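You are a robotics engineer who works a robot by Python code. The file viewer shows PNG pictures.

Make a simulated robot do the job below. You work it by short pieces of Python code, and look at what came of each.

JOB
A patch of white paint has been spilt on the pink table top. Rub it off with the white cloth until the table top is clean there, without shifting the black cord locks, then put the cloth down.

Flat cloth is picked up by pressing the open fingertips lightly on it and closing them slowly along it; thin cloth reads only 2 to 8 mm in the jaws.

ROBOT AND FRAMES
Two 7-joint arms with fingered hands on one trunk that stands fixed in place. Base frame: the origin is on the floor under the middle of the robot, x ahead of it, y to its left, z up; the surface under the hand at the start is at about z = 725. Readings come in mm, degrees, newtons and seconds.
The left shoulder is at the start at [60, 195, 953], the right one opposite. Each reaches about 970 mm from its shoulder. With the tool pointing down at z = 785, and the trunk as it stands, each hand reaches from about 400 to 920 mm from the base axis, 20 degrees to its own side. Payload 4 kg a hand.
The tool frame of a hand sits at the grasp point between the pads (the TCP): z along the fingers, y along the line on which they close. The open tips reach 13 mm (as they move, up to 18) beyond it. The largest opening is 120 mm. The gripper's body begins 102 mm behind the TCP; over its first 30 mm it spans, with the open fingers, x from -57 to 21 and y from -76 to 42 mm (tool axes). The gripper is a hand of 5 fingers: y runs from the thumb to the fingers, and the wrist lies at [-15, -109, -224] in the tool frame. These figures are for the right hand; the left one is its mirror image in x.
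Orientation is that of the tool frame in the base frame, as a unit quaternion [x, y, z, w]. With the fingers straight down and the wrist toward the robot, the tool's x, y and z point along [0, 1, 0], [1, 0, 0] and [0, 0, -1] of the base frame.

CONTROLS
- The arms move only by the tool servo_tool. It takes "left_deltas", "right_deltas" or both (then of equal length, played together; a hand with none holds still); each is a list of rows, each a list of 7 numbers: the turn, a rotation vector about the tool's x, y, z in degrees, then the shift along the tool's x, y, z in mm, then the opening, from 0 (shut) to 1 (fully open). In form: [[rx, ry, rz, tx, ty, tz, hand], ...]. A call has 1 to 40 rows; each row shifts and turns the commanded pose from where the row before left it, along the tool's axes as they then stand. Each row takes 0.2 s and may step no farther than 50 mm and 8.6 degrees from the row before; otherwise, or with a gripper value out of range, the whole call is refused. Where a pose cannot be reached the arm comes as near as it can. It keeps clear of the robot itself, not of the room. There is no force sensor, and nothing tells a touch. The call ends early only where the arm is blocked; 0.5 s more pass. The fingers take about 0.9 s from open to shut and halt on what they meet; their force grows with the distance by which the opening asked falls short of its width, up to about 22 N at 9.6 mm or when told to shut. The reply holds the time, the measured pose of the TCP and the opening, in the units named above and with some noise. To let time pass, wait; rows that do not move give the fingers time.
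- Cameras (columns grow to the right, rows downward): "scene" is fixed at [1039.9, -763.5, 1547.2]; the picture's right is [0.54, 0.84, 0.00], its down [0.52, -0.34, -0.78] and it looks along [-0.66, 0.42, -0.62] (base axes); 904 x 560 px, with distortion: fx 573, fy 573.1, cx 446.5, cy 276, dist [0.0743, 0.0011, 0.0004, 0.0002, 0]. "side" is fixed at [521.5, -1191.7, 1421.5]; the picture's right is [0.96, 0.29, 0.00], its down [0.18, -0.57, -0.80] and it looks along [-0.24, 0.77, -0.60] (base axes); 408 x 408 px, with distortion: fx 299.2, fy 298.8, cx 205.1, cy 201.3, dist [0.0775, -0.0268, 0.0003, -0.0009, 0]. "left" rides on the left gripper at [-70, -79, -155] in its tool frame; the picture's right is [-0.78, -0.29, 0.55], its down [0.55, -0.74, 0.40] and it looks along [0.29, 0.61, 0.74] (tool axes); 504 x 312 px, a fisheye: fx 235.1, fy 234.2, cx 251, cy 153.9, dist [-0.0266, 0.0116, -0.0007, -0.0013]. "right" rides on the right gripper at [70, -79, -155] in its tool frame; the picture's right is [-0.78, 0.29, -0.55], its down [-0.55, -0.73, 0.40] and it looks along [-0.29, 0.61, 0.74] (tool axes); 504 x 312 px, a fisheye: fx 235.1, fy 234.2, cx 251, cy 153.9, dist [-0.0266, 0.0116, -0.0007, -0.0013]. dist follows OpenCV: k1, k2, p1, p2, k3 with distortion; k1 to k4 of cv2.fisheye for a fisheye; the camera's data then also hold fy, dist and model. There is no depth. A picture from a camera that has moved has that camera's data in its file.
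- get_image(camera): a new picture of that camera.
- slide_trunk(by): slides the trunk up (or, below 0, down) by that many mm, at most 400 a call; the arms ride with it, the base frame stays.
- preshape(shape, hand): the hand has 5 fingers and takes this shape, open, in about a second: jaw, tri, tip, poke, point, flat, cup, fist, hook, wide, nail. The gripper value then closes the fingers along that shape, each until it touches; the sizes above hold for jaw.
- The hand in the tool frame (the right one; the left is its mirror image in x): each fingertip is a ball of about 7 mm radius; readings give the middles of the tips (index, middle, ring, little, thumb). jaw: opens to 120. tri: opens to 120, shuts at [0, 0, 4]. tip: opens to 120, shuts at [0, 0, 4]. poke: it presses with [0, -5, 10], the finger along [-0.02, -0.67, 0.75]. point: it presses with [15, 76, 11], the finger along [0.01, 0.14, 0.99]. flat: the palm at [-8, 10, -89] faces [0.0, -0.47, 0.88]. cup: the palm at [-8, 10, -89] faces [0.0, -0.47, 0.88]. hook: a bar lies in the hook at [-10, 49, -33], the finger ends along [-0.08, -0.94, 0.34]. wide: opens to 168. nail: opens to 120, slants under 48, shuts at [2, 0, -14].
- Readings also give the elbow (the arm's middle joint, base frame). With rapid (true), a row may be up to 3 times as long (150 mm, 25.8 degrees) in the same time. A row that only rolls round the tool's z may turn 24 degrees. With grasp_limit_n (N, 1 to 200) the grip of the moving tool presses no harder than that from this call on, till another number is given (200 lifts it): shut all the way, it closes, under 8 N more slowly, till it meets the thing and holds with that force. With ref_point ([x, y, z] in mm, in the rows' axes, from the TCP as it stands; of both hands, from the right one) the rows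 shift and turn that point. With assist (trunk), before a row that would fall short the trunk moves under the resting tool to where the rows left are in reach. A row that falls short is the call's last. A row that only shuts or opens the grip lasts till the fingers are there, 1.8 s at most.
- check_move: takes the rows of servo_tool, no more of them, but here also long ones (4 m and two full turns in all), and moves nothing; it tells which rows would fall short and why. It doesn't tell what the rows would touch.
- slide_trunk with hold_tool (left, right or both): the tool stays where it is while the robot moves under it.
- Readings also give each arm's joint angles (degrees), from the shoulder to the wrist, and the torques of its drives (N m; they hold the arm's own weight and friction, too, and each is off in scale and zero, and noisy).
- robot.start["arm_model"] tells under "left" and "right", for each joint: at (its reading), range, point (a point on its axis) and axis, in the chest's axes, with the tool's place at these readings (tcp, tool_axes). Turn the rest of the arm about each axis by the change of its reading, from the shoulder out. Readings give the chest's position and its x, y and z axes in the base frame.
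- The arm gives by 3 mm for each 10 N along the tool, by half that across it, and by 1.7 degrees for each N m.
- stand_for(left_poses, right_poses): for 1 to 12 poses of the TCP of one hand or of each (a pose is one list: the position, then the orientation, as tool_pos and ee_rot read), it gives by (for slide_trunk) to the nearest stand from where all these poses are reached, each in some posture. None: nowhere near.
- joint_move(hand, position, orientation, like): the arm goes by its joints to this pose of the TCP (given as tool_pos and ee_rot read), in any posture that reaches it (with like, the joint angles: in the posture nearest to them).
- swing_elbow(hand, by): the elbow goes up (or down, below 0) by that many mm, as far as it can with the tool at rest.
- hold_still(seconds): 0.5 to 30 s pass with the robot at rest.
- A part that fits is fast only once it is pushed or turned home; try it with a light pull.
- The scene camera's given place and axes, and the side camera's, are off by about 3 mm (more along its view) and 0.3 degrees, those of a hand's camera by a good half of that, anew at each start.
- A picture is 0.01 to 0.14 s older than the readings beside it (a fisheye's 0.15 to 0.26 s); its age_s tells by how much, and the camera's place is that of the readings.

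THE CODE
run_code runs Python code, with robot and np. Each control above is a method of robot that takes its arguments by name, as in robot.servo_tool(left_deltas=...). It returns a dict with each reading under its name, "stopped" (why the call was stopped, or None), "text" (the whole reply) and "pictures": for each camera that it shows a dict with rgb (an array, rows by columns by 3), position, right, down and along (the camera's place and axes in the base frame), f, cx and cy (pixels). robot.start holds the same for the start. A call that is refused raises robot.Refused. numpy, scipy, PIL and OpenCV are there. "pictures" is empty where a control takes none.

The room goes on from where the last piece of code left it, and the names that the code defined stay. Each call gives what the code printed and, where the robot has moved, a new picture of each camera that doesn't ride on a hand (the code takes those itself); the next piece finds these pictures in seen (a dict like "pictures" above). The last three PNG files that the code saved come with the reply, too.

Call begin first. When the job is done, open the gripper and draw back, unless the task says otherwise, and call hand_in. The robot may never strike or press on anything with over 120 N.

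Request:
begin()

```text
The code runs in /workdir/runs/start0.
clock: 0.0
left_tool_pos: [676.0, -30.6, 907.6]
left_ee_rot: [0.708, 0.707, 0.0, 0.0]
left_opening: 119.6
left_shape: jaw
left_fingertips: [[-6.8, 67.1, 5.1], [10.7, 67.1, 4.9], [28.6, 68.2, -0.5], [42.8, 68.5, -18.2], [0.2, -66.6, 2.4]]
left_joint angles: [-64.5, 54.8, -53.0, 82.6, 10.5, 32.9, 21.6]
left_joint torques: [-5.52, -17.47, -3.94, -8.1, -0.81, -1.21, 0.14]
left_elbow: [217.2, 15.5, 1215.1]
right_tool_pos: [403.2, -515.3, 902.2]
right_ee_rot: [0.706, 0.708, 0.0, -0.001]
right_opening: 119.7
right_shape: jaw
right_fingertips: [[6.1, 66.7, 5.4], [-10.8, 66.9, 5.2], [-27.9, 67.8, -0.2], [-43.1, 68.8, -18.0], [-0.6, -66.6, 2.3]]
right_joint angles: [33.6, -7.4, -3.0, 113.1, 13.7, 34.2, -52.1]
right_joint torques: [-2.93, -10.7, 2.61, -8.74, -0.37, -0.66, 0.05]
right_elbow: [54.9, -313.7, 1288.3]
trunk travel left (down, up): [-375.0, 215.0]
chest position: [2.2, -1.1, 952.8]
chest axes: [[1.0, -0.0002, -0.0014], [0.0002, 1.0, 0.0015], [0.0014, -0.0015, 1.0]]
at 0 s; pictures: scene, side
```

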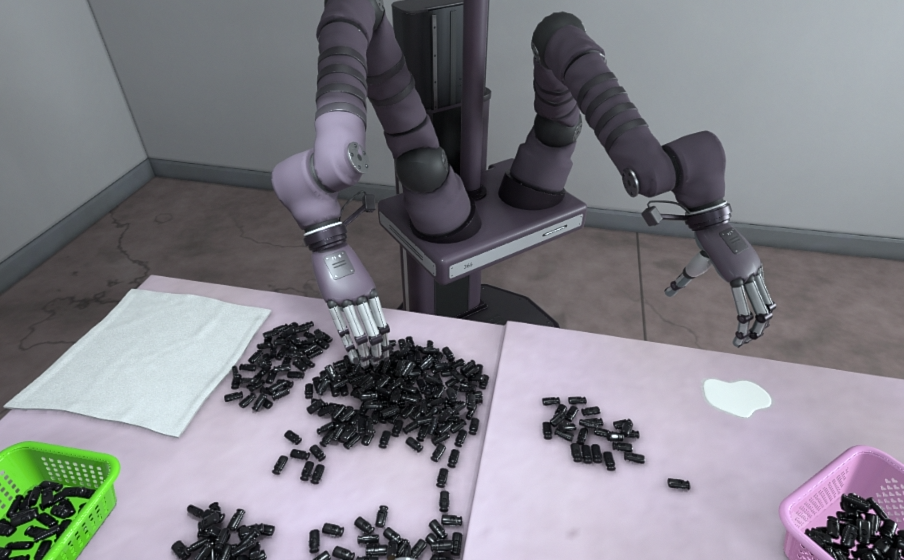

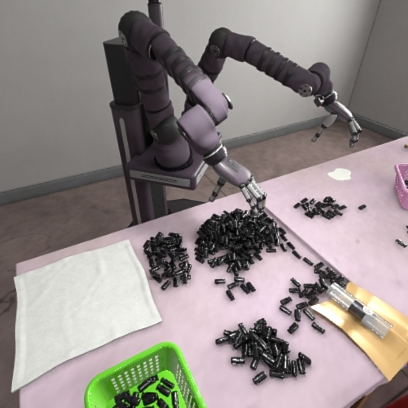

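```python
import cv2, json
from PIL import Image
from scipy.spatial.transform import Rotation as R
print(robot.start.keys())
for k,v in robot.start['pictures'].items():
    print(k,{a:b for a,b in v.items() if a!='rgb'})
print(robot.start['arm_model'])
def save(p,name,scale=1,box=None):
    im=Image.fromarray(np.asarray(p['rgb']).astype(np.uint8))
    if box: im=im.crop(box)
    if scale!=1: im=im.resize((int(im.width*scale),int(im.height*scale)),Image.LANCZOS)
    im.save(name)
L=robot.get_image(camera='left');Rr=robot.get_image(camera='right')
print(L['text'])
print({a:b for a,b in L['pictures']['left'].items() if a!='rgb'})
save(L['pictures']['left'],'l.png',2);save(Rr['pictures']['right'],'r.png',2)
save(robot.start['pictures']['scene'],'s.png',2)
```

```text
dict_keys(['stopped', 'text', 'clock', 'left_tool_pos', 'left_ee_rot', 'left_opening', 'left_shape', 'left_fingertips', 'left_joint angles', 'left_joint torques', 'left_elbow', 'right_tool_pos', 'right_ee_rot', 'right_opening', 'right_shape', 'right_fingertips', 'right_joint angles', 'right_joint torques', 'right_elbow', 'trunk travel left (down, up)', 'chest position', 'chest axes', 'pictures', 'arm_model'])
scene {'position': array([1039.9, -763.5, 1547.2]), 'right': array([0.5429, 0.8398, 0.    ]), 'down': array([ 0.5241, -0.3389, -0.7813]), 'along': array([-0.6561,  0.4242, -0.6241]), 'f': 573.0, 'cx': 446.5, 'cy': 276.0, 'fy': 573.1, 'dist': array([0.0743, 0.0011, 0.0004, 0.0002, 0.    ]), 'model': 'radial', 'age_s': 0.115}
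right {'position': array([ 322.4, -445.3, 1059. ]), 'right': array([ 0.2909, -0.7851,  0.5468]), 'down': array([-0.7362, -0.5487, -0.3962]), 'along': array([ 0.6111, -0.2873, -0.7376]), 'f': 235.1, 'cx': 251.0, 'cy': 153.9, 'fy': 234.2, 'dist': array([-0.0266,  0.0116, -0.0007, -0.0013]), 'model': 'fisheye', 'age_s': 0.233}
left {'position': array([ 595.9,  -99.4, 1063.7]), 'right': array([-0.293 , -0.7837, -0.5476]), 'down': array([-0.7339,  0.5515, -0.3965]), 'along': array([ 0.6127,  0.2858, -0.7369]), 'f': 235.1, 'cx': 251.0, 'cy': 153.9, 'fy': 234.2, 'dist': array([-0.0266,  0.0116, -0.0007, -0.0013]), 'model': 'fisheye', 'age_s': 0.205}
side {'position': array([  521.5, -1191.7,  1421.5]), 'right': array([0.9559, 0.2937, 0.    ]), 'down': array([ 0.176 , -0.5729, -0.8005]), 'along': array([-0.2351,  0.7652, -0.5993]), 'f': 299.2, 'cx': 205.1, 'cy': 201.3, 'fy': 298.8, 'dist': array([ 0.0775, -0.0268,  0.0003, -0.0009,  0.    ]), 'model': 'radial', 'age_s': 0.116}
{'left': {'at': [-64.46, 54.77, -53.04, 82.57, 10.47, 32.93, 21.62], 'range': [[-129.0, 129.0], [-84.0, 118.0], [-147.0, 147.0], [2.0, 147.0], [-164.0, 164.0], [-115.0, 115.0], [-172.0, 172.0]], 'point': [[58.9, 138.9, -156.0], [58.6, 196.1, 0.1], [95.7, 143.9, 84.2], [215.1, 17.0, 262.7], [326.9, -23.6, 253.6], [564.7, -11.9, 180.4], [607.0, -12.1, 124.5]], 'axis': [[-0.0013, 0.3443, 0.9389], [0.9025, 0.4047, -0.1471], [-0.351, 0.4934, -0.7959], [0.3432, 0.8586, 0.3809], [-0.9093, 0.2021, 0.3638], [0.2947, 0.9299, 0.22], [-0.6036, 0.0026, 0.7973]], 'slides': [False, False, False, False, False, False, False], 'tcp': [673.8, -27.6, -43.0], 'tool_axes': [[0.001, 1.0, -0.0026], [1.0, -0.001, 0.0022], [0.0022, -0.0026, -1.0]]}, 'right': {'at': [33.6, -7.39, -3.02, 113.15, 13.74, 34.25, -52.08], 'range': [[-129.0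, 129.0], [-84.0, 118.0], [-147.0, 147.0], [2.0, 147.0], [-164.0, 164.0], [-115.0, 115.0], [-172.0, 172.0]], 'point': [[58.9, -136.4, -155.5], [58.6, -193.2, 0.7], [47.2, -221.9, 101.7], [50.4, -311.6, 334.5], [146.1, -380.2, 315.6], [291.5, -527.2, 176.6], [333.8, -527.3, 120.8]], 'axis': [[0.0013, 0.3415, -0.9399], [0.553, 0.7829, 0.2852], [-0.1085, -0.2718, 0.9562], [0.5957, 0.7523, 0.2814], [0.7744, -0.445, -0.4497], [0.6293, 0.6154, 0.4747], [0.6033, -0.0017, -0.7975]], 'slides': [False, False, False, False, False, False, False], 'tcp': [400.6, -512.6, -46.9], 'tool_axes': [[0.0003, 1.0, -0.0019], [1.0, -0.0003, 0.0019], [0.0019, -0.0019, -1.0]]}}
taken
{'position': array([ 595.9,  -99.4, 1063.7]), 'right': array([-0.293 , -0.7837, -0.5476]), 'down': array([-0.7339,  0.5515, -0.3965]), 'along': array([ 0.6127,  0.2858, -0.7369]), 'f': 235.1, 'cx': 251.0, 'cy': 153.9, 'fy': 234.2, 'dist': array([-0.0266,  0.0116, -0.0007, -0.0013]), 'model': 'fisheye', 'age_s': 0.205}
at 0 s; pictures: l.png, r.png, s.png
```

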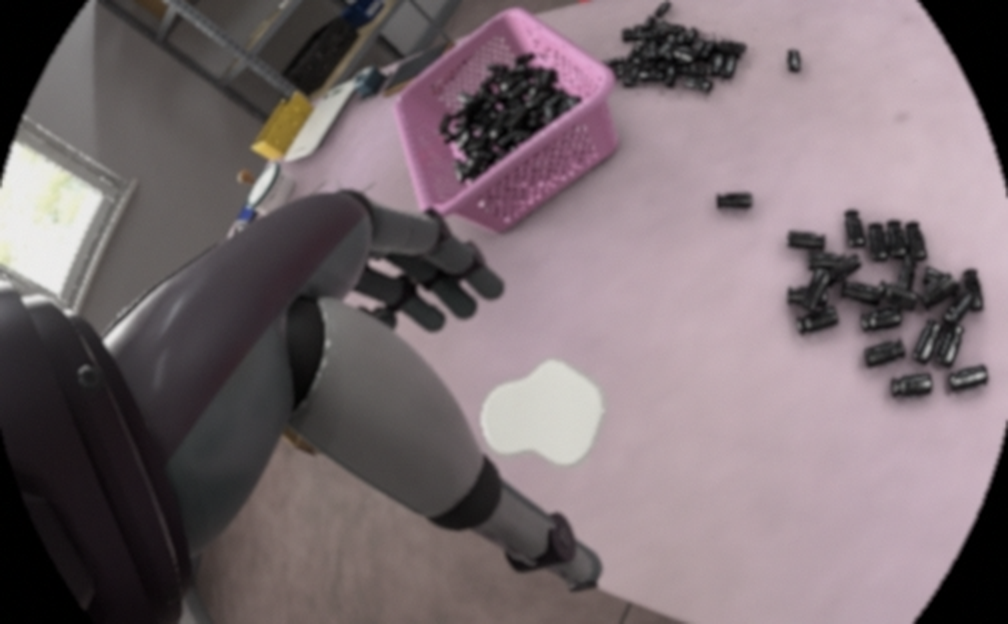

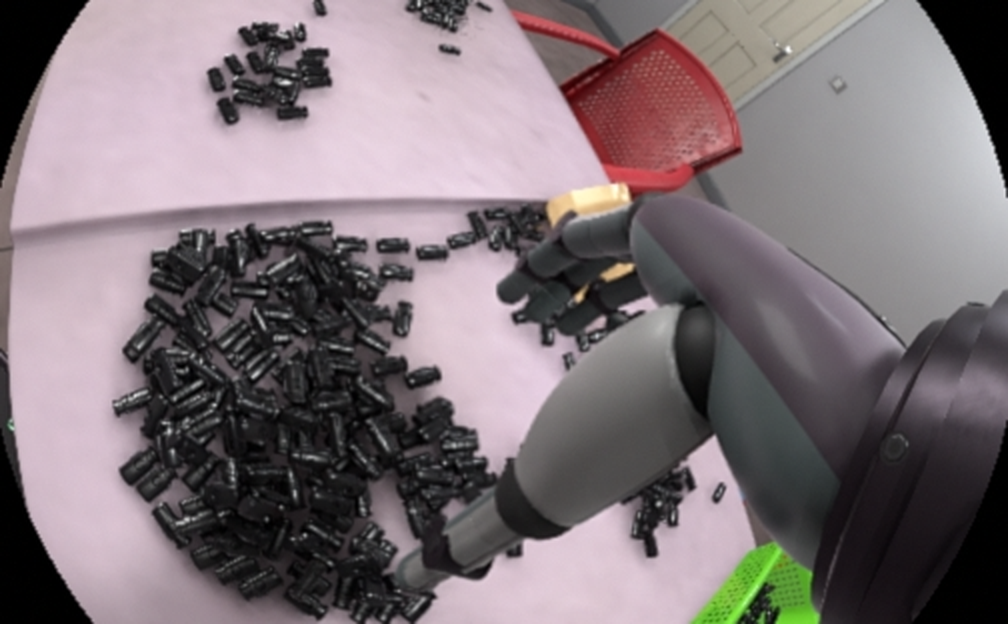

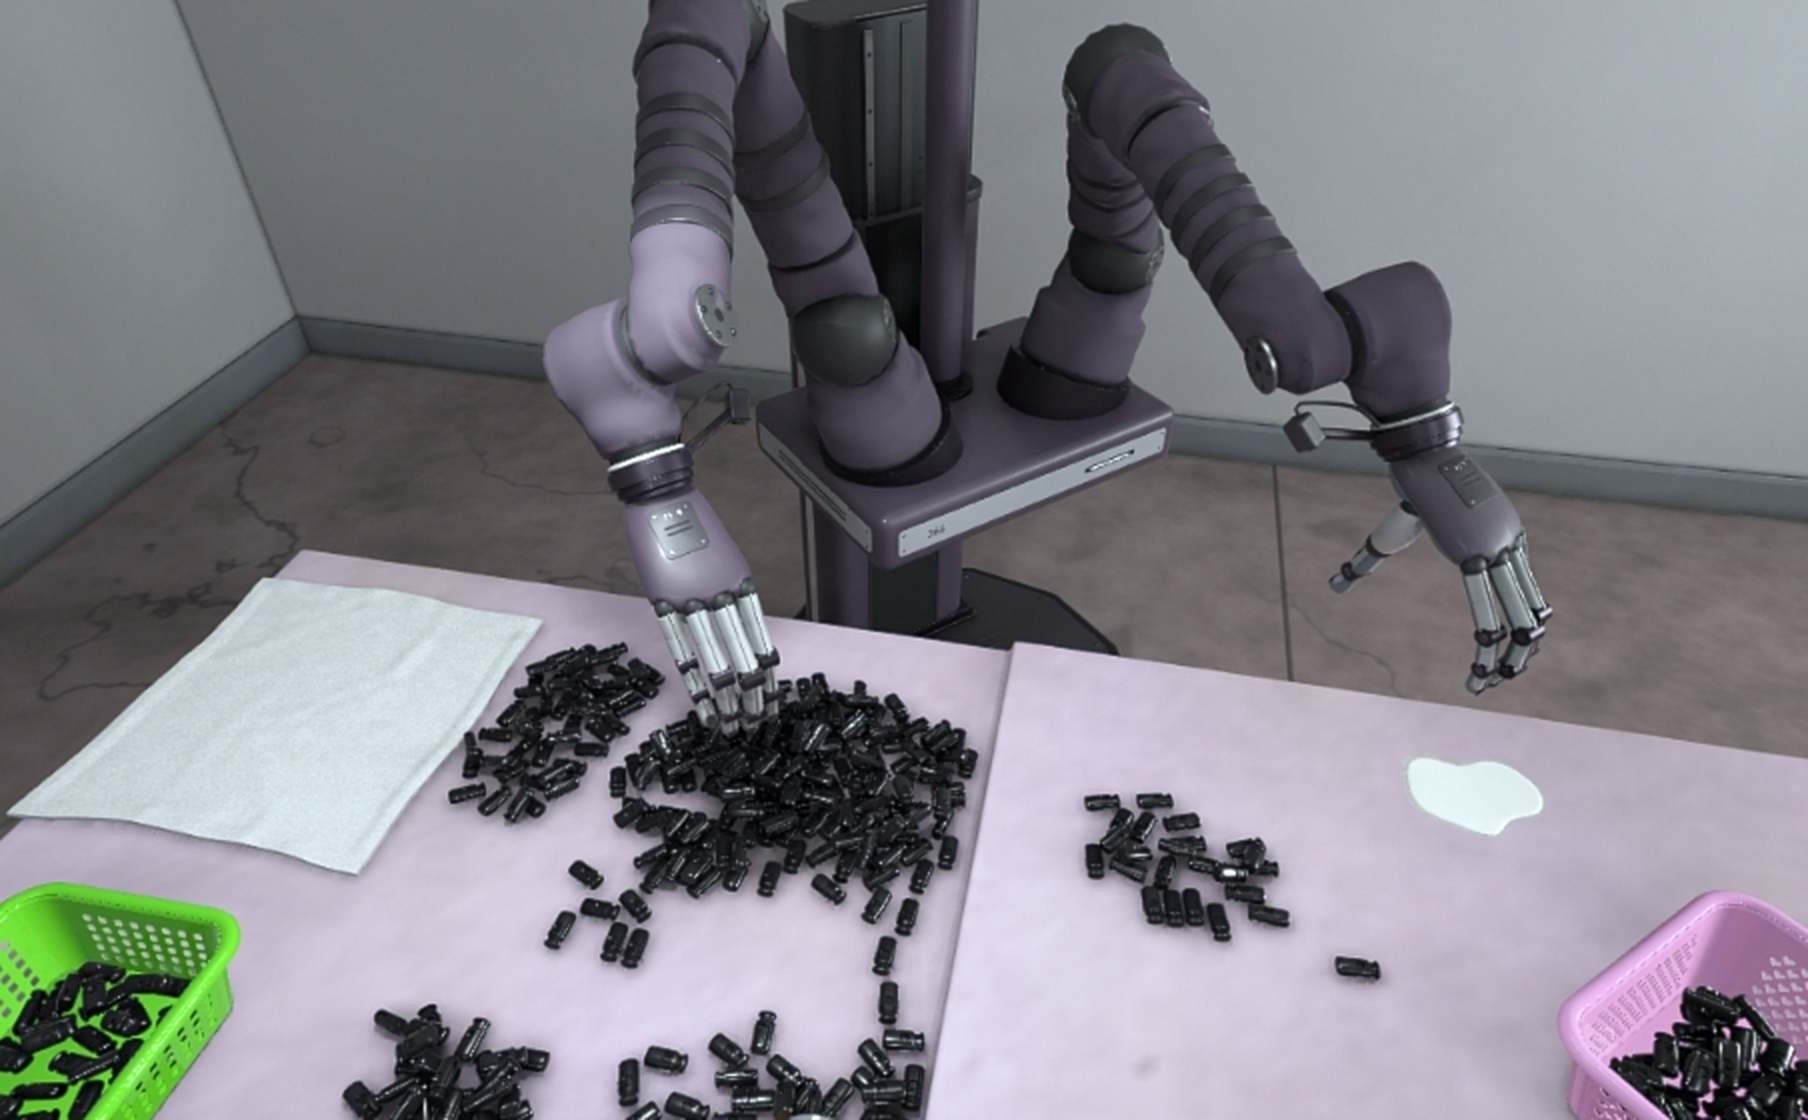

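```python
def Kof(p): return np.array([[p['f'],0,p['cx']],[0,p['fy'],p['cy']],[0,0,1.]])
def Rof(p): return np.stack([p['right'],p['down'],p['along']],1)
def ray(p,u,v):
    pt=np.array([[[u,v]]],float)
    if p['model']=='fisheye': n=cv2.fisheye.undistortPoints(pt,Kof(p),np.array(p['dist'],float))[0,0]
    else: n=cv2.undistortPoints(pt,Kof(p),np.array(p['dist'],float))[0,0]
    d=Rof(p)@np.array([n[0],n[1],1]); return np.array(p['position'],float),d/np.linalg.norm(d)
def onz(p,u,v,z):
    o,d=ray(p,u,v); return o+d*(z-o[2])/d[2]
def proj(p,X):
    X=np.atleast_2d(np.array(X,float)); c=(X-p['position'])@Rof(p)
    if p['model']=='fisheye':
        r=np.hypot(c[:,0],c[:,1]);th=np.arctan2(r,c[:,2]);k=p['dist']
        td=th*(1+k[0]*th**2+k[1]*th**4+k[2]*th**6+k[3]*th**8)
        s=td/np.maximum(r,1e-9)
        return np.stack([p['f']*c[:,0]*s+p['cx'],p['fy']*c[:,1]*s+p['cy']],1)
    return cv2.projectPoints(c,np.zeros(3),np.zeros(3),Kof(p),np.array(p['dist'],float))[0][:,0]
def tri(*obs):
    A=np.zeros((3,3));b=np.zeros(3);rs=[]
    for p,u,v in obs:
        o,d=ray(p,u,v);M=np.eye(3)-np.outer(d,d);A+=M;b+=M@o;rs.append((o,M))
    X=np.linalg.solve(A,b);return X.round(1),[round(float(np.linalg.norm(M@(X-o))),1) for o,M in rs]
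S0=robot.start['pictures']['scene'];D0=robot.start['pictures']['side'];L0=L['pictures']['left'];R0=Rr['pictures']['right']
print('cloth',tri((S0,131.5,289.5),(D0,14,277)),tri((S0,270.5,310),(D0,129.5,240)),tri((S0,179,436),(D0,161.5,320)),tri((S0,5,406),(D0,11,391)))
print('lock',tri((S0,678.5,484),(L0,367,100.5),(D0,361.5,207.5)))
print('paint',tri((S0,737,397),(L0,273,206),(D0,340,174)))
print('corner',tri((S0,507,321.5),(R0,6.5,116)))
def ortho(p,z,x0,x1,y0,y1,s=1.0):
    # image: up = +x, left = +y
    xs=np.arange(x1,x0,-1/s);ys=np.arange(y1,y0,-1/s)
    X,Y=np.meshgrid(xs,ys,indexing='ij')
    uv=proj(p,np.stack([X.ravel(),Y.ravel(),np.full(X.size,z)],1)).reshape(X.shape+(2,)).astype(np.float32)
    return cv2.remap(np.asarray(p['rgb']).astype(np.uint8),uv[...,0],uv[...,1],cv2.INTER_CUBIC)
def grid(im,x0,x1,y0,y1,s,st=100):
    im=im.copy()
    for x in range(int(np.ceil(x0/st))*st,int(x1),st):
        r=int((x1-x)*s);cv2.line(im,(0,r),(im.shape[1],r),(0,120,255),1);cv2.putText(im,str(x),(2,r-2),0,0.45,(255,0,0),1)
    for y in range(int(np.ceil(y0/st))*st,int(y1),st):
        c=int((y1-y)*s);cv2.line(im,(c,0),(c,im.shape[0]),(0,120,255),1);cv2.putText(im,str(y),(c+2,12),0,0.45,(255,0,0),1)
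    return im
def osave(p,z,box,s,name,st=100):
    Image.fromarray(grid(ortho(p,z,*box,s),*box,s,st)).save(name)
osave(S0,725,(-100,1100,-1200,400),0.9,'o1.png')
osave(D0,715,(-100,1100,-1200,400),0.9,'o2.png')
save(D0,'d.png',3)
```

```text
cloth (array([-158.7, -808.1,  727.9]), [2.3, 2.3]) (array([  75.8, -583. ,  729.9]), [0.3, 0.3]) (array([ 291.9, -813.8,  726.2]), [1.8, 1.8]) (array([   59.9, -1041.9,   724.1]), [1.7, 1.7])
lock (array([ 810.8, -196.6,  744.5]), [2.2, 1.9, 3.6])
paint (array([749.8,  26.9, 741.2]), [4.2, 2.8, 4.5])
corner (array([ 380.4, -188.1,  735.9]), [0.7, 0.7])
at 0 s; pictures: o1.png, o2.png, d.png
```

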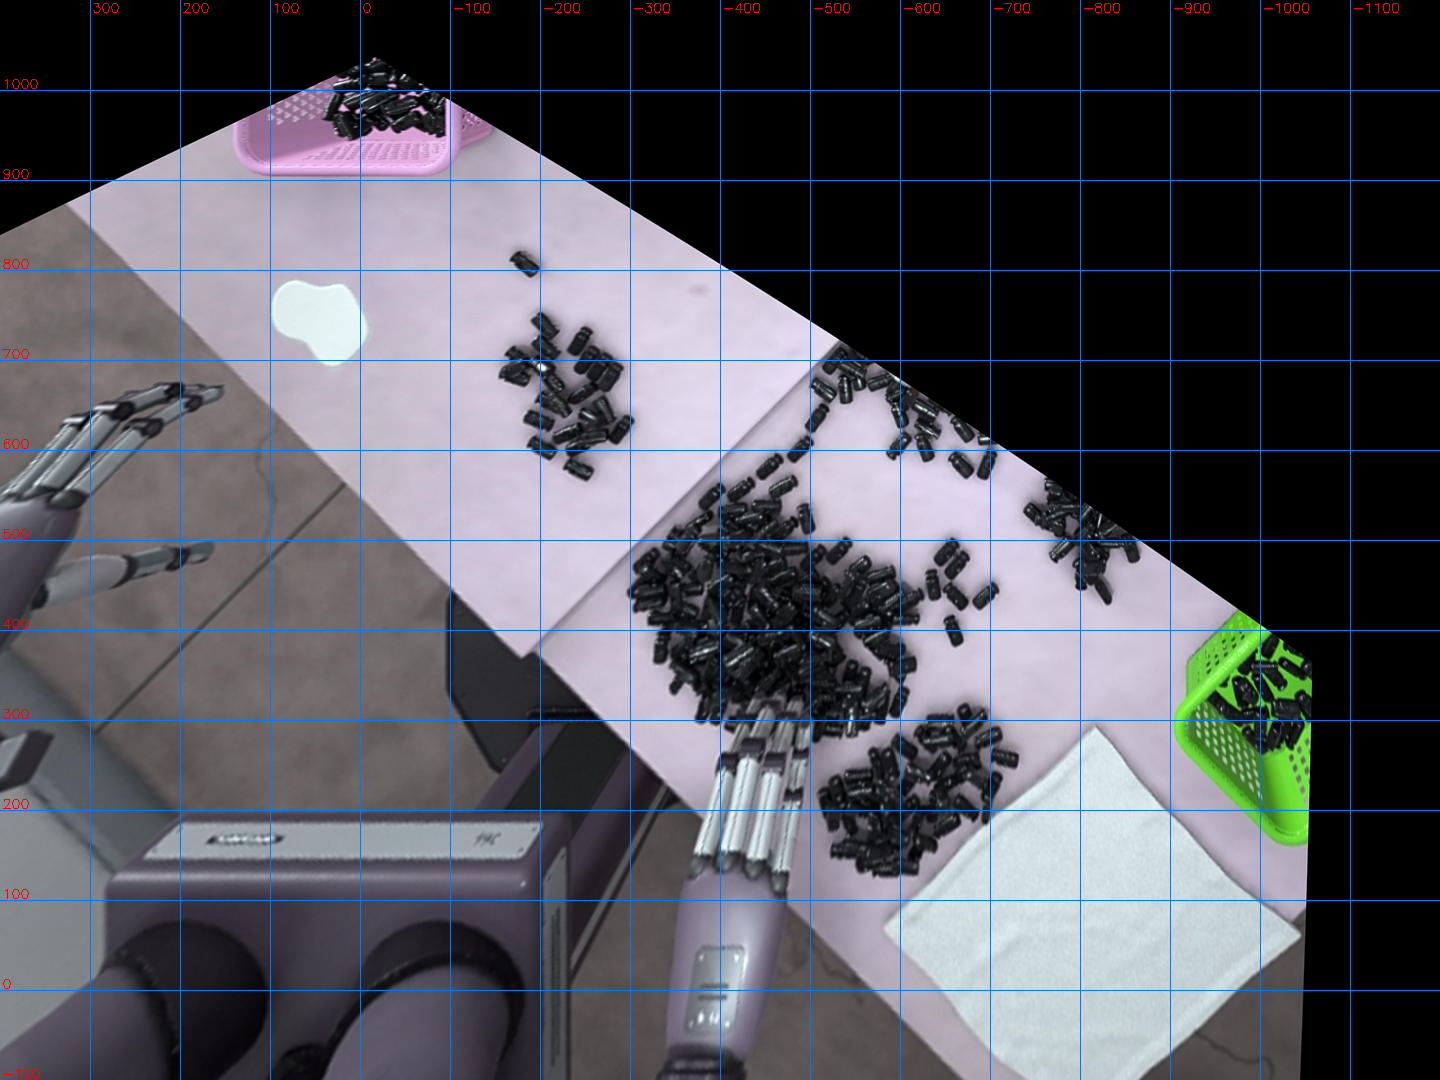

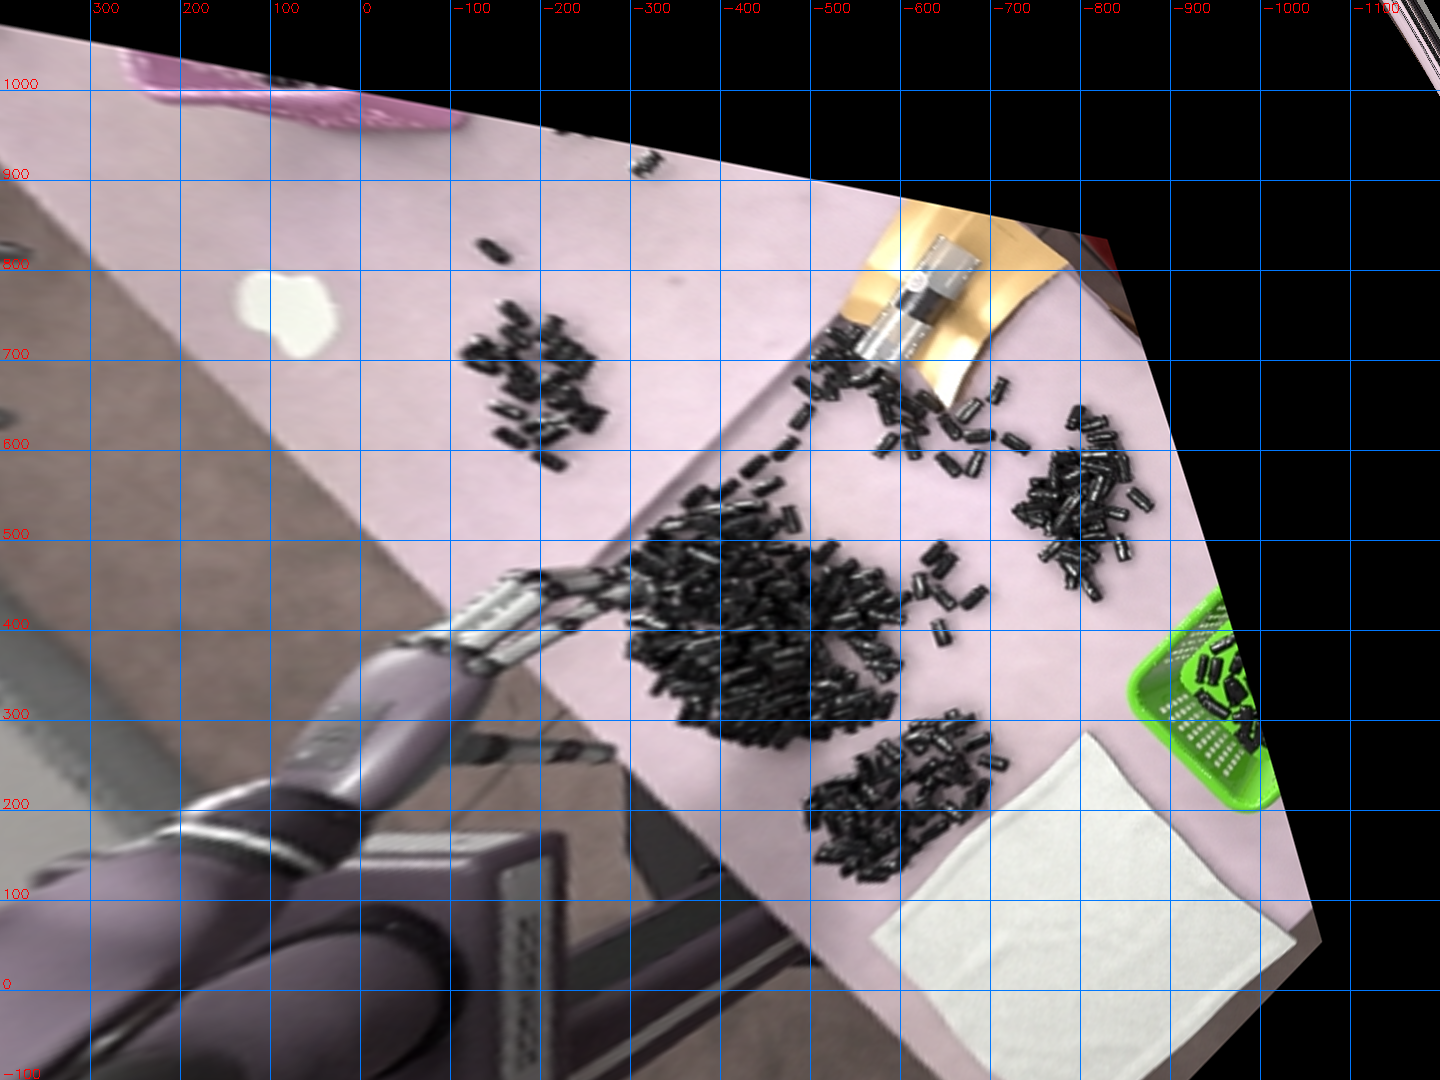

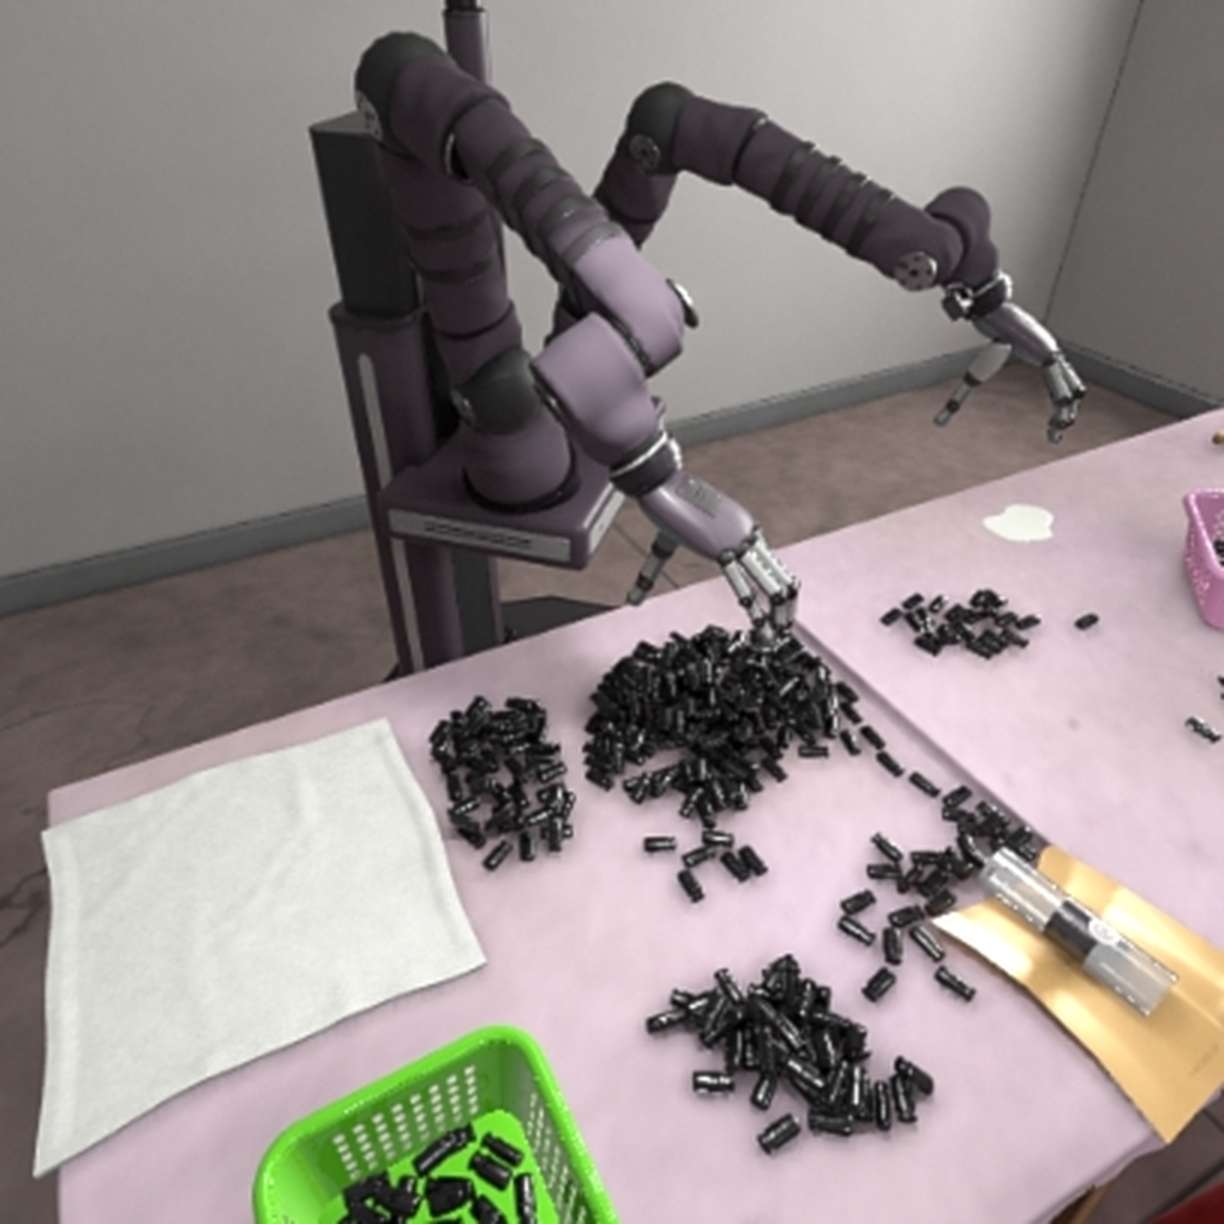

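```python
ST=dict(robot.start)
def upd(r):
    for k,v in r.items():
        if k not in('pictures',): ST[k]=v
    return r
def pose(h): return np.array(ST[h+'_tool_pos'],float),R.from_quat(ST[h+'_ee_rot'])
R0d=R.from_matrix(np.array([[0,1,0],[1,0,0],[0,0,-1.]]).T)
def Rd(yaw,pitch=0,roll=0): return R.from_euler('z',yaw,degrees=True)*R0d*R.from_euler('xy',[pitch,roll],degrees=True)
CMD={h:pose(h) for h in('left','right')}
GR={'left':1.0,'right':1.0}
def mkrows(p0,r0,wps,g0,step=30,astep=6):
    rows=[];p=np.array(p0,float);r=r0;g=g0
    for w in wps:
        p1=np.array(w[0],float);r1=w[1] if len(w)>1 and w[1] is not None else r;g1=w[2] if len(w)>2 and w[2] is not None else g
        rv=(r.inv()*r1).as_rotvec()
        n=max(1,int(np.ceil(max(np.linalg.norm(p1-p)/step,np.degrees(np.linalg.norm(rv))/astep)-1e-6)))
        if len(w)>3: n=max(n,w[3])
        dp=(p1-p)/n;ga=g
        for i in range(n):
            t=r.inv().apply(dp);g=ga+(g1-ga)*(i+1)/n
            rows.append([*np.degrees(rv/n),*t,float(min(1,max(0,g)))])
            r=r*R.from_rotvec(rv/n);p=p+dp
    return [[float(x) for x in a] for a in rows],p,r,g
def show(h):
    p,r=pose(h);print(h,'t',ST['clock'],'pos',p,'err',(p-CMD[h][0]).round(1),'aerr',np.degrees((CMD[h][1].inv()*r).as_rotvec()).round(1),'open',ST[h+'_opening'],'stop',ST['stopped'])
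def go(h,wps,step=30,astep=6,quiet=False,**kw):
    rows,p,r,g=mkrows(*CMD[h],wps,GR[h],step,astep)
    for i in range(0,len(rows),40):
        res=upd(robot.servo_tool(**{h+'_deltas':rows[i:i+40]},**kw))
        if res['stopped']:
            print('STOPPED',res['text']);CMD[h]=pose(h);return res
    CMD[h]=(p,r);GR[h]=g
    if not quiet: show(h)
    return res
def chk(h,wps,start=None):
    rows,p,r,g=mkrows(*CMD[h],wps,GR[h],1000,170)
    print(robot.check_move(**{h+'_deltas':rows})['text'])
def pic(c): return robot.get_image(camera=c)['pictures'][c]
r=go('left',[((700,80,930),Rd(0))]);print(r['text'])
L1=pic('left')
r=go('left',[((640,260,950),Rd(-30))])
L2=pic('left')
save(L1,'l1.png',2);save(L2,'l2.png',2)
print(robot.stand_for(right_poses=[[67,-812,735,*Rd(-90).as_quat()],[67,-812,1080,*Rd(-90).as_quat()],[750,27,745,*Rd(45).as_quat()],[860,150,1000,*Rd(45).as_quat()],[820,100,745,*Rd(45).as_quat()]])['text'])
```

```text
left t 2.3 pos [698.6  82.5 930.1] err [-1.4  2.5  0.1] aerr [0.2 0.2 0.1] open 119.6 stop None
clock: 2.3
left_tool_pos: [698.6, 82.5, 930.1]
left_ee_rot: [0.708, 0.707, 0.0, -0.002]
left_opening: 119.6
left_shape: jaw
left_fingertips: [[-6.8, 67.1, 5.1], [10.7, 67.1, 4.9], [28.6, 68.2, -0.5], [42.8, 68.5, -18.2], [0.2, -66.6, 2.4]]
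left_joint angles: [-55.0, 45.6, -51.2, 83.5, 8.2, 32.8, 11.1]
left_joint torques: [-6.14, -15.82, -2.57, -8.66, -0.79, -1.34, 0.12]
left_elbow: [239.3, 81.7, 1239.2]
right_tool_pos: [403.2, -515.6, 902.0]
right_ee_rot: [0.706, 0.708, 0.0, -0.001]
right_opening: 119.7
right_shape: jaw
right_fingertips: [[6.1, 66.7, 5.4], [-10.8, 66.9, 5.2], [-27.9, 67.8, -0.2], [-43.1, 68.8, -18.0], [-0.6, -66.6, 2.3]]
right_joint angles: [33.6, -7.3, -3.1, 113.0, 13.8, 34.4, -52.2]
right_joint torques: [-2.94, -10.79, 2.59, -8.78, -0.39, -0.61, 0.02]
right_elbow: [51.6, -315.2, 1288.0]
left joints allow a turn about the tool's z of: [100.0, -100.0]
trunk travel left (down, up): [-375.0, 215.0]
chest position: [2.2, -0.7, 952.8]
chest axes: [[1.0, 0.0, -0.0015], [0.0, 1.0, 0.0012], [0.0015, -0.0012, 1.0]]
left t 4.3 pos [638.3 263.3 950.7] err [-1.7  3.3  0.7] aerr [ 0.  -0.3  0.1] open 119.6 stop None
by: None
at 4 s; pictures: scene, side, l1.png, l2.png
```

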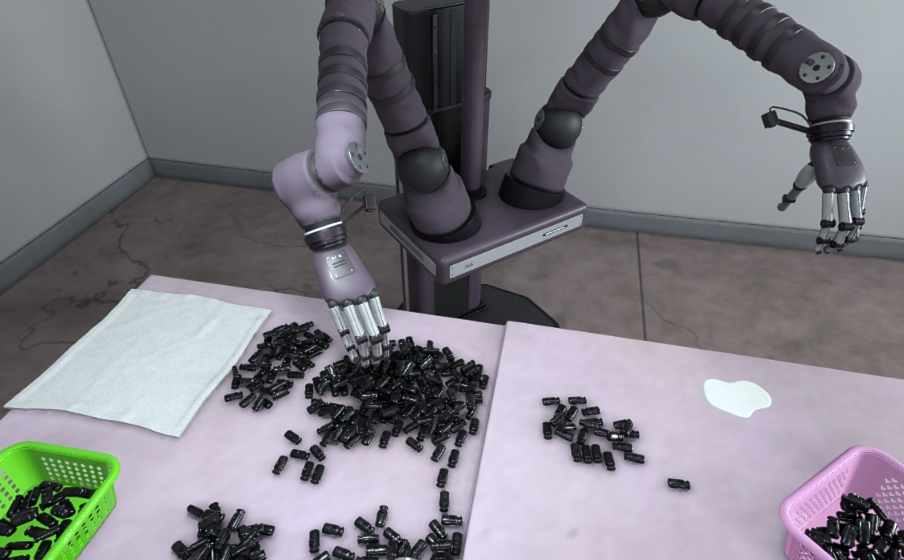

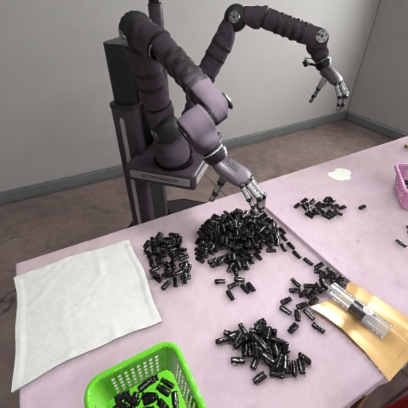

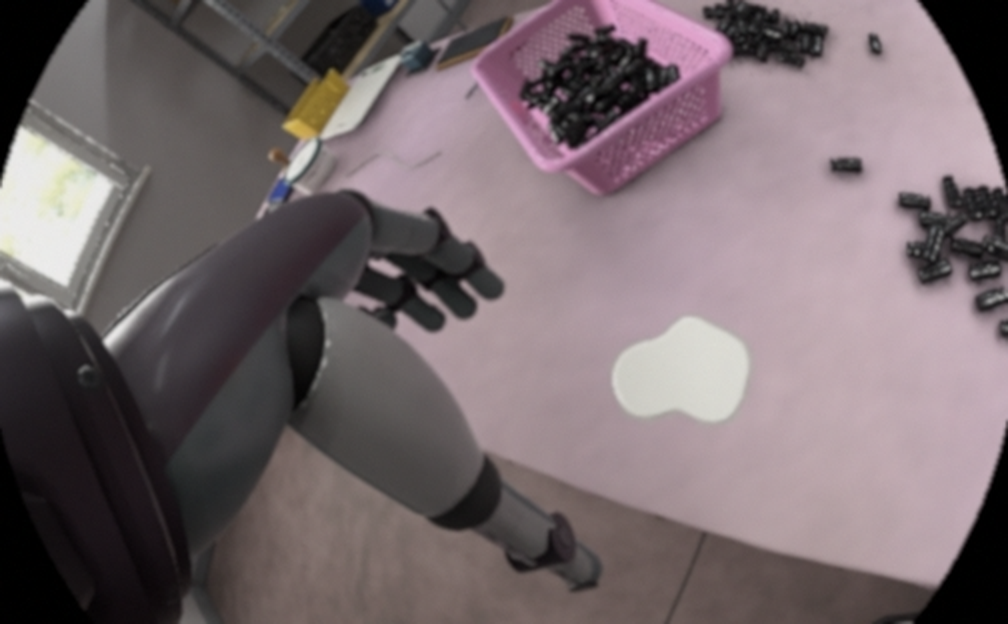

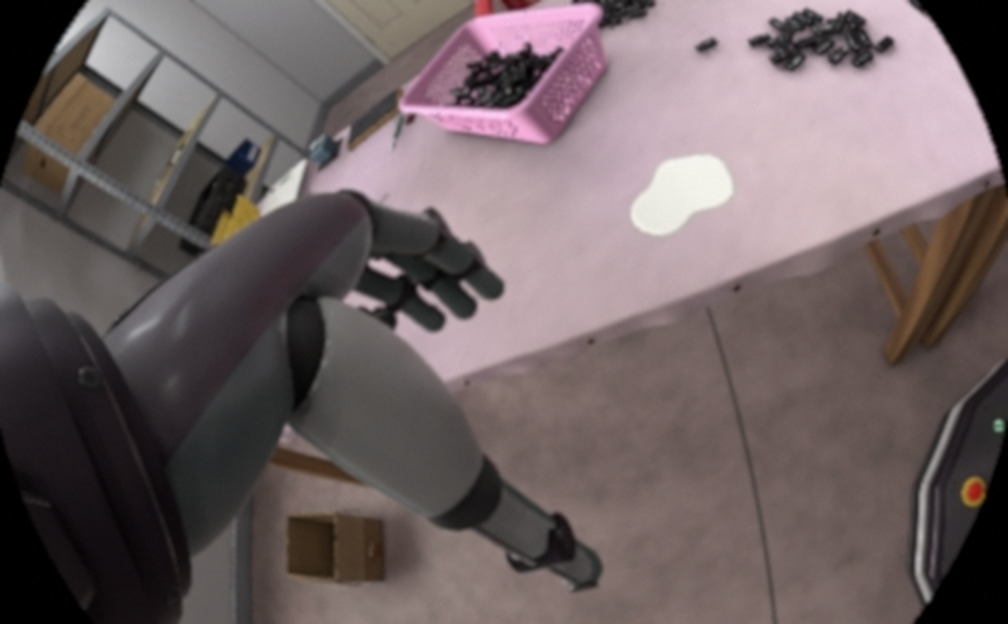

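```python
from scipy import ndimage as ndi
def paintmask(p,z,box=(660,840,-70,130),s=1):
    im=ortho(p,z,*box,s).astype(float); g=im[...,1]-0.5*(im[...,0]+im[...,2])
    bg=np.median(g[:10]); fg=np.percentile(g,92)
    m=g>(bg+fg)/2; lab,n=ndi.label(m); k=np.argmax(np.bincount(lab.ravel())[1:])+1; m=lab==k
    rr,cc=np.nonzero(m); return np.array([box[1]-rr.mean()/s,box[3]-cc.mean()/s]).round(1),m.sum()/s/s,m
for z in (730,735,740,745):
    print(z,[paintmask(p,z)[:2] for p in (S0,D0,L0,L1,L2)])
for nm,P in dict(cloth=[67,-812,735,*Rd(-90).as_quat()],clothup=[67,-812,1060,*Rd(-90).as_quat()],p45=[750,27,745,*Rd(45).as_quat()],p45b=[810,100,745,*Rd(45).as_quat()],p20b=[810,100,745,*Rd(20).as_quat()],p45up=[810,100,1020,*Rd(45).as_quat()],p20up=[810,100,1020,*Rd(20).as_quat()]).items():
    print(nm,robot.stand_for(right_poses=[[float(x) for x in P]])['text'])
chk('right',[((403,-515,1000),Rd(0)),((67,-812,950),Rd(-90)),((67,-812,735),Rd(-90)),((67,-812,1060),Rd(-90)),((400,-500,1060),Rd(-30)),((700,-50,1060),Rd(20)),((780,70,1000),Rd(30)),((750,27,745),Rd(30)),((810,100,745),Rd(30))])
```

```text
730 [(array([746.5,  38.4]), np.float64(7948.0)), (array([748.6,  52.3]), np.float64(8064.0)), (array([756.3,  33.8]), np.float64(8412.0)), (array([756.3,  29.9]), np.float64(8336.0)), (array([756.3,  19.4]), np.float64(8189.0))]
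735 [(array([748.3,  33.5]), np.float64(7856.0)), (array([746.9,  43.2]), np.float64(7926.0)), (array([753.9,  31.7]), np.float64(8167.0)), (array([754.4,  29.7]), np.float64(8112.0)), (array([753.4,  22.3]), np.float64(7984.0))]
740 [(array([750.1,  28.6]), np.float64(7756.0)), (array([745.3,  34.4]), np.float64(7990.0)), (array([751.6,  29.8]), np.float64(7921.0)), (array([752.4,  29.4]), np.float64(7810.0)), (array([750.4,  25.3]), np.float64(7769.0))]
745 [(array([751.9,  23.7]), np.float64(7667.0)), (array([743.6,  25.4]), np.float64(7877.0)), (array([749.1,  27.7]), np.float64(7592.0)), (array([750.6,  29.2]), np.float64(7590.0)), (array([747.5,  28.3]), np.float64(7564.0))]
cloth by: 0.0
clothup by: 100.0
p45 by: 0.0
p45b by: None
p20b by: None
p45up by: None
p20up by: None
every row is in reach
right fingertips at the last pose, as now bent (base frame): [[866.0, 138.0, 742.0], [875.0, 123.0, 742.0], [884.0, 109.0, 747.0], [892.0, 96.0, 765.0], [753.0, 66.0, 745.0]]
at 4 s; pictures: scene, side
```

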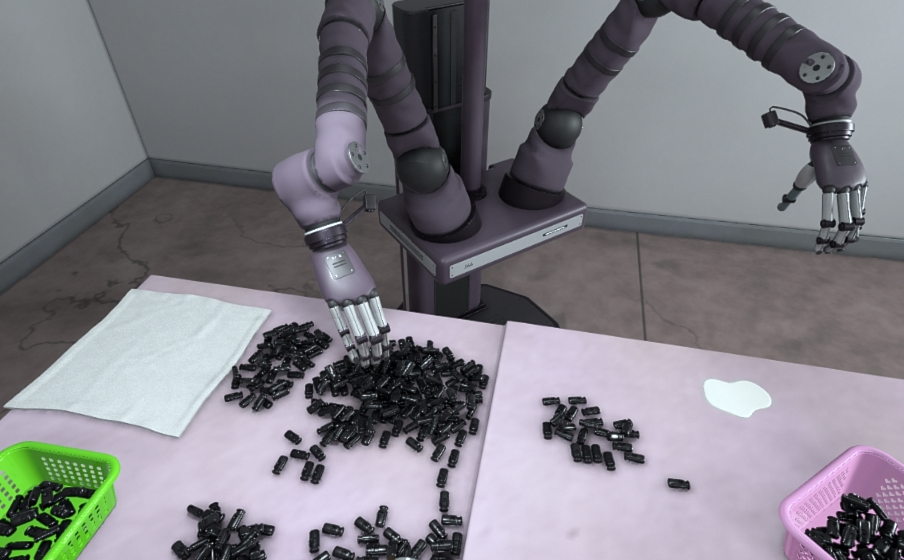

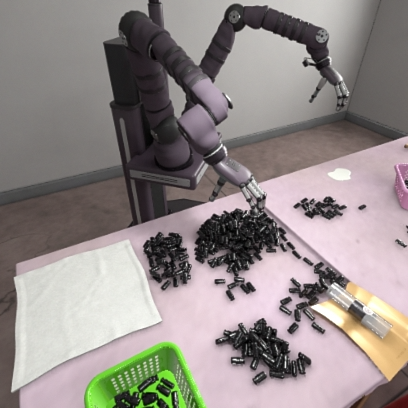

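```python
go('left',[((590,330,950),Rd(-35))])
go('right',[((380,-540,930),Rd(0)),((67,-812,900),Rd(-47))])
R1=pic('right');save(R1,'r1.png',2)
prof=[]
for g in (0.85,0.7,0.55,0.4,0.25,0.1,0.0):
    go('right',[(CMD['right'][0],None,g)],quiet=True)
    prof.append((g,ST['right_opening'],np.array(ST['right_fingertips'])));print(g,ST['right_opening'],ST['right_fingertips'],ST['right_tool_pos'])
go('right',[(CMD['right'][0],None,1.0)])
print(ST['right_joint angles'],ST['right_joint torques'])
```

```text
left t 5.5 pos [590.8 333.3 949.9] err [ 0.8  3.3 -0.1] aerr [-0.2  0.   0.1] open 119.6 stop None
right t 10.2 pos [  65.1 -809.9  901.5] err [-1.9  2.1  1.5] aerr [0.1 0.  0.3] open 119.8 stop None
0.85 101.8 [[6.0, 58.0, 4.7], [-11.4, 58.3, 4.8], [-27.1, 59.7, 0.8], [-42.7, 61.3, -14.7], [-0.6, -59.6, 3.8]] [65.0, -810.0, 901.9]
0.7 83.5 [[5.5, 48.8, 4.6], [-10.6, 48.5, 5.6], [-27.9, 49.9, 0.2], [-43.4, 52.4, -15.1], [-0.5, -49.5, 3.9]] [65.0, -810.0, 902.0]
0.55 65.7 [[6.4, 38.2, 4.8], [-11.8, 39.6, 5.4], [-27.5, 40.5, -0.4], [-43.1, 43.6, -15.5], [-0.3, -40.7, 4.3]] [65.0, -810.0, 901.9]
0.4 48.6 [[6.0, 30.7, 4.1], [-11.1, 31.5, 5.0], [-26.6, 32.0, -0.2], [-42.5, 35.0, -14.6], [0.1, -32.2, 3.6]] [65.0, -810.0, 901.9]
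0.25 30.1 [[6.0, 21.7, 3.1], [-11.4, 21.7, 4.6], [-26.9, 23.6, 0.7], [-42.9, 26.4, -15.3], [0.4, -23.0, 4.1]] [65.0, -810.0, 901.9]
0.1 11.5 [[6.5, 13.0, 5.0], [-11.1, 13.3, 4.9], [-26.6, 14.3, 0.3], [-42.7, 16.5, -15.3], [-0.1, -12.8, 2.9]] [65.0, -810.0, 902.0]
0.0 0.0 [[5.8, 4.6, 5.3], [-10.9, 2.1, 3.9], [-27.4, 4.2, 0.1], [-43.0, 6.8, -14.4], [-0.4, -2.8, 2.0]] [65.0, -810.0, 902.0]
right t 23.5 pos [  65. -810.  902.] err [-2.  2.  2.] aerr [0.1 0.  0.3] open 112.1 stop None
[61.9, 14.8, -41.3, 75.3, 50.1, 56.3, -70.7] [-0.53, -16.91, -1.32, -9.16, -0.07, -0.36, 0.04]
at 24 s; pictures: scene, side, r1.png
```

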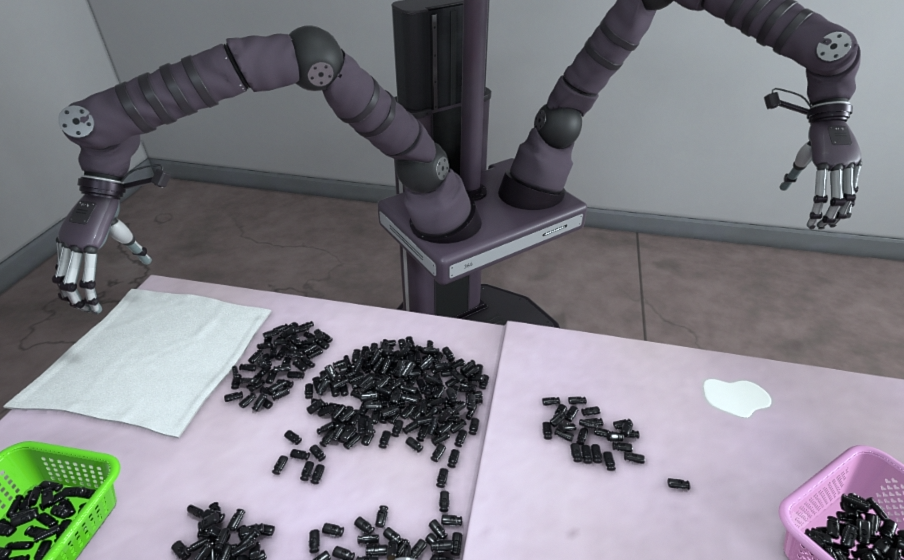

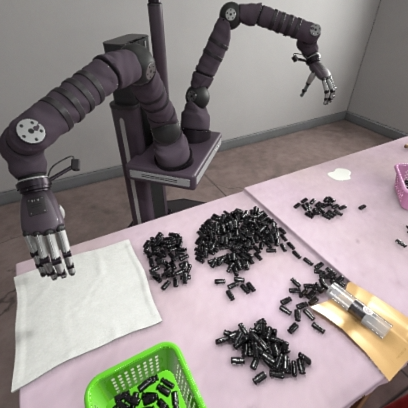

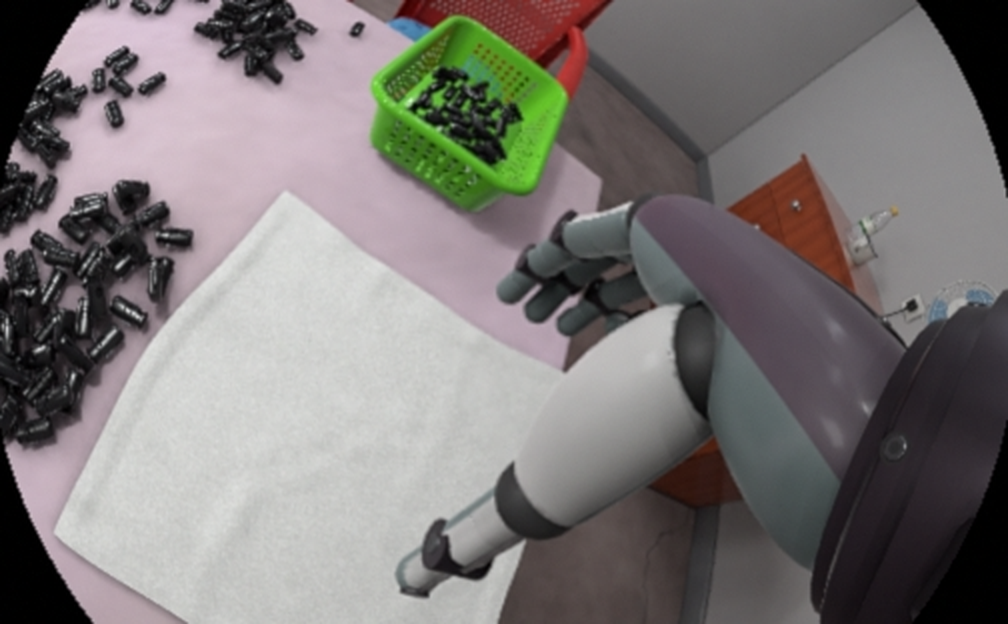

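```python
print(tri((S0,270.5,310),(D0,129.5,240),(R1,27,267)),tri((S0,179,436),(D0,161.5,320),(R1,143,95)))
def jac(h):
    m=robot.start['arm_model'][h];q=np.array(ST[h+'_joint angles'])-np.array(m['at'])
    P=np.array(m['point'],float);A=np.array(m['axis'],float);t=np.array(m['tcp'],float)
    for i in range(7):
        Ri=R.from_rotvec(A[i]/np.linalg.norm(A[i])*np.radians(q[i]))
        for j in range(i+1,7):P[j]=P[i]+Ri.apply(P[j]-P[i]);A[j]=Ri.apply(A[j])
        t=P[i]+Ri.apply(t-P[i])
    return np.array([np.cross(A[i],t-P[i])/1000 for i in range(7)])
def tq(h): return np.array(ST[h+'_joint torques'])
go('right',[((69,-814,770),None,1.0)],step=25)
go('right',[((69,-814,750),None,1.0)],step=7)
t0=tq('right');J=jac('right');print(J.round(2))
for z in (746,743,741,739,737):
    go('right',[((69,-814,z),None,1.0)],quiet=True)
    F=np.linalg.lstsq(J,tq('right')-t0,rcond=None)[0]
    ft=np.array(ST['right_fingertips'])
    print(z,ST['right_tool_pos'],F.round(1),tq('right'),ft[:,2],ft[:,1])
    if abs(F[2])>12: break
save(pic('right'),'r1.png',2)
```

```text
(array([  73.5, -580.3,  728.1]), [2.2, 1.4, 3.0]) (array([ 294.8, -814.9,  730.6]), [2.3, 2.8, 1.2])
right t 27.5 pos [  69.2 -813.5  771.5] err [0.2 0.5 1.5] aerr [0.2 0.2 0.3] open 112.1 stop None
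right t 28.9 pos [  67.1 -811.2  752.3] err [-1.9  2.8  2.3] aerr [0.1 0.  0.3] open 112.1 stop None
[[-0.65 -0.01 -0.  ]
 [ 0.01  0.19 -0.58]
 [ 0.57  0.03 -0.09]
 [-0.06  0.41 -0.33]
 [ 0.2  -0.09  0.05]
 [ 0.17  0.18  0.01]
 [ 0.04  0.02  0.01]]
746 [69.1, -813.0, 748.8] [-0.9 -1.9 -2.1] [ 2.100e-01 -1.914e+01 -1.660e+00 -8.180e+00  2.000e-01  4.000e-02
  1.000e-02] [  5.    3.7  -0.4 -18.5   0.8] [ 67.2  67.   68.1  68.2 -66.4]
743 [67.8, -812.9, 746.0] [-0.7 -1.9 -1.9] [ 1.000e-02 -1.933e+01 -1.510e+00 -8.180e+00  1.900e-01 -1.000e-01
  1.000e-02] [  5.    3.7  -0.4 -18.5   0.8] [ 67.2  67.   68.1  68.2 -66.4]
741 [67.9, -813.3, 743.6] [-0.6 -1.3 -1.6] [-1.000e-01 -1.936e+01 -1.500e+00 -8.120e+00  1.900e-01  1.400e-01
  1.000e-02] [  5.    3.7  -0.4 -18.5   0.8] [ 67.2  67.   68.1  68.2 -66.4]
739 [67.9, -812.0, 741.7] [-0.9 -0.8 -1.6] [ 6.000e-02 -1.937e+01 -1.670e+00 -7.680e+00  1.800e-01 -1.000e-01
  1.000e-02] [  5.    3.7  -0.4 -18.5   0.8] [ 67.2  67.   68.1  68.2 -66.4]
737 [68.3, -813.0, 739.3] [-1.  -1.2 -2.7] [-2.000e-02 -1.874e+01 -1.800e+00 -7.520e+00  4.000e-02 -1.700e-01
  1.000e-02] [  5.    3.7  -0.4 -18.5   0.8] [ 67.2  67.   68.1  68.2 -66.4]
at 34 s; pictures: scene, side, r1.png
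```

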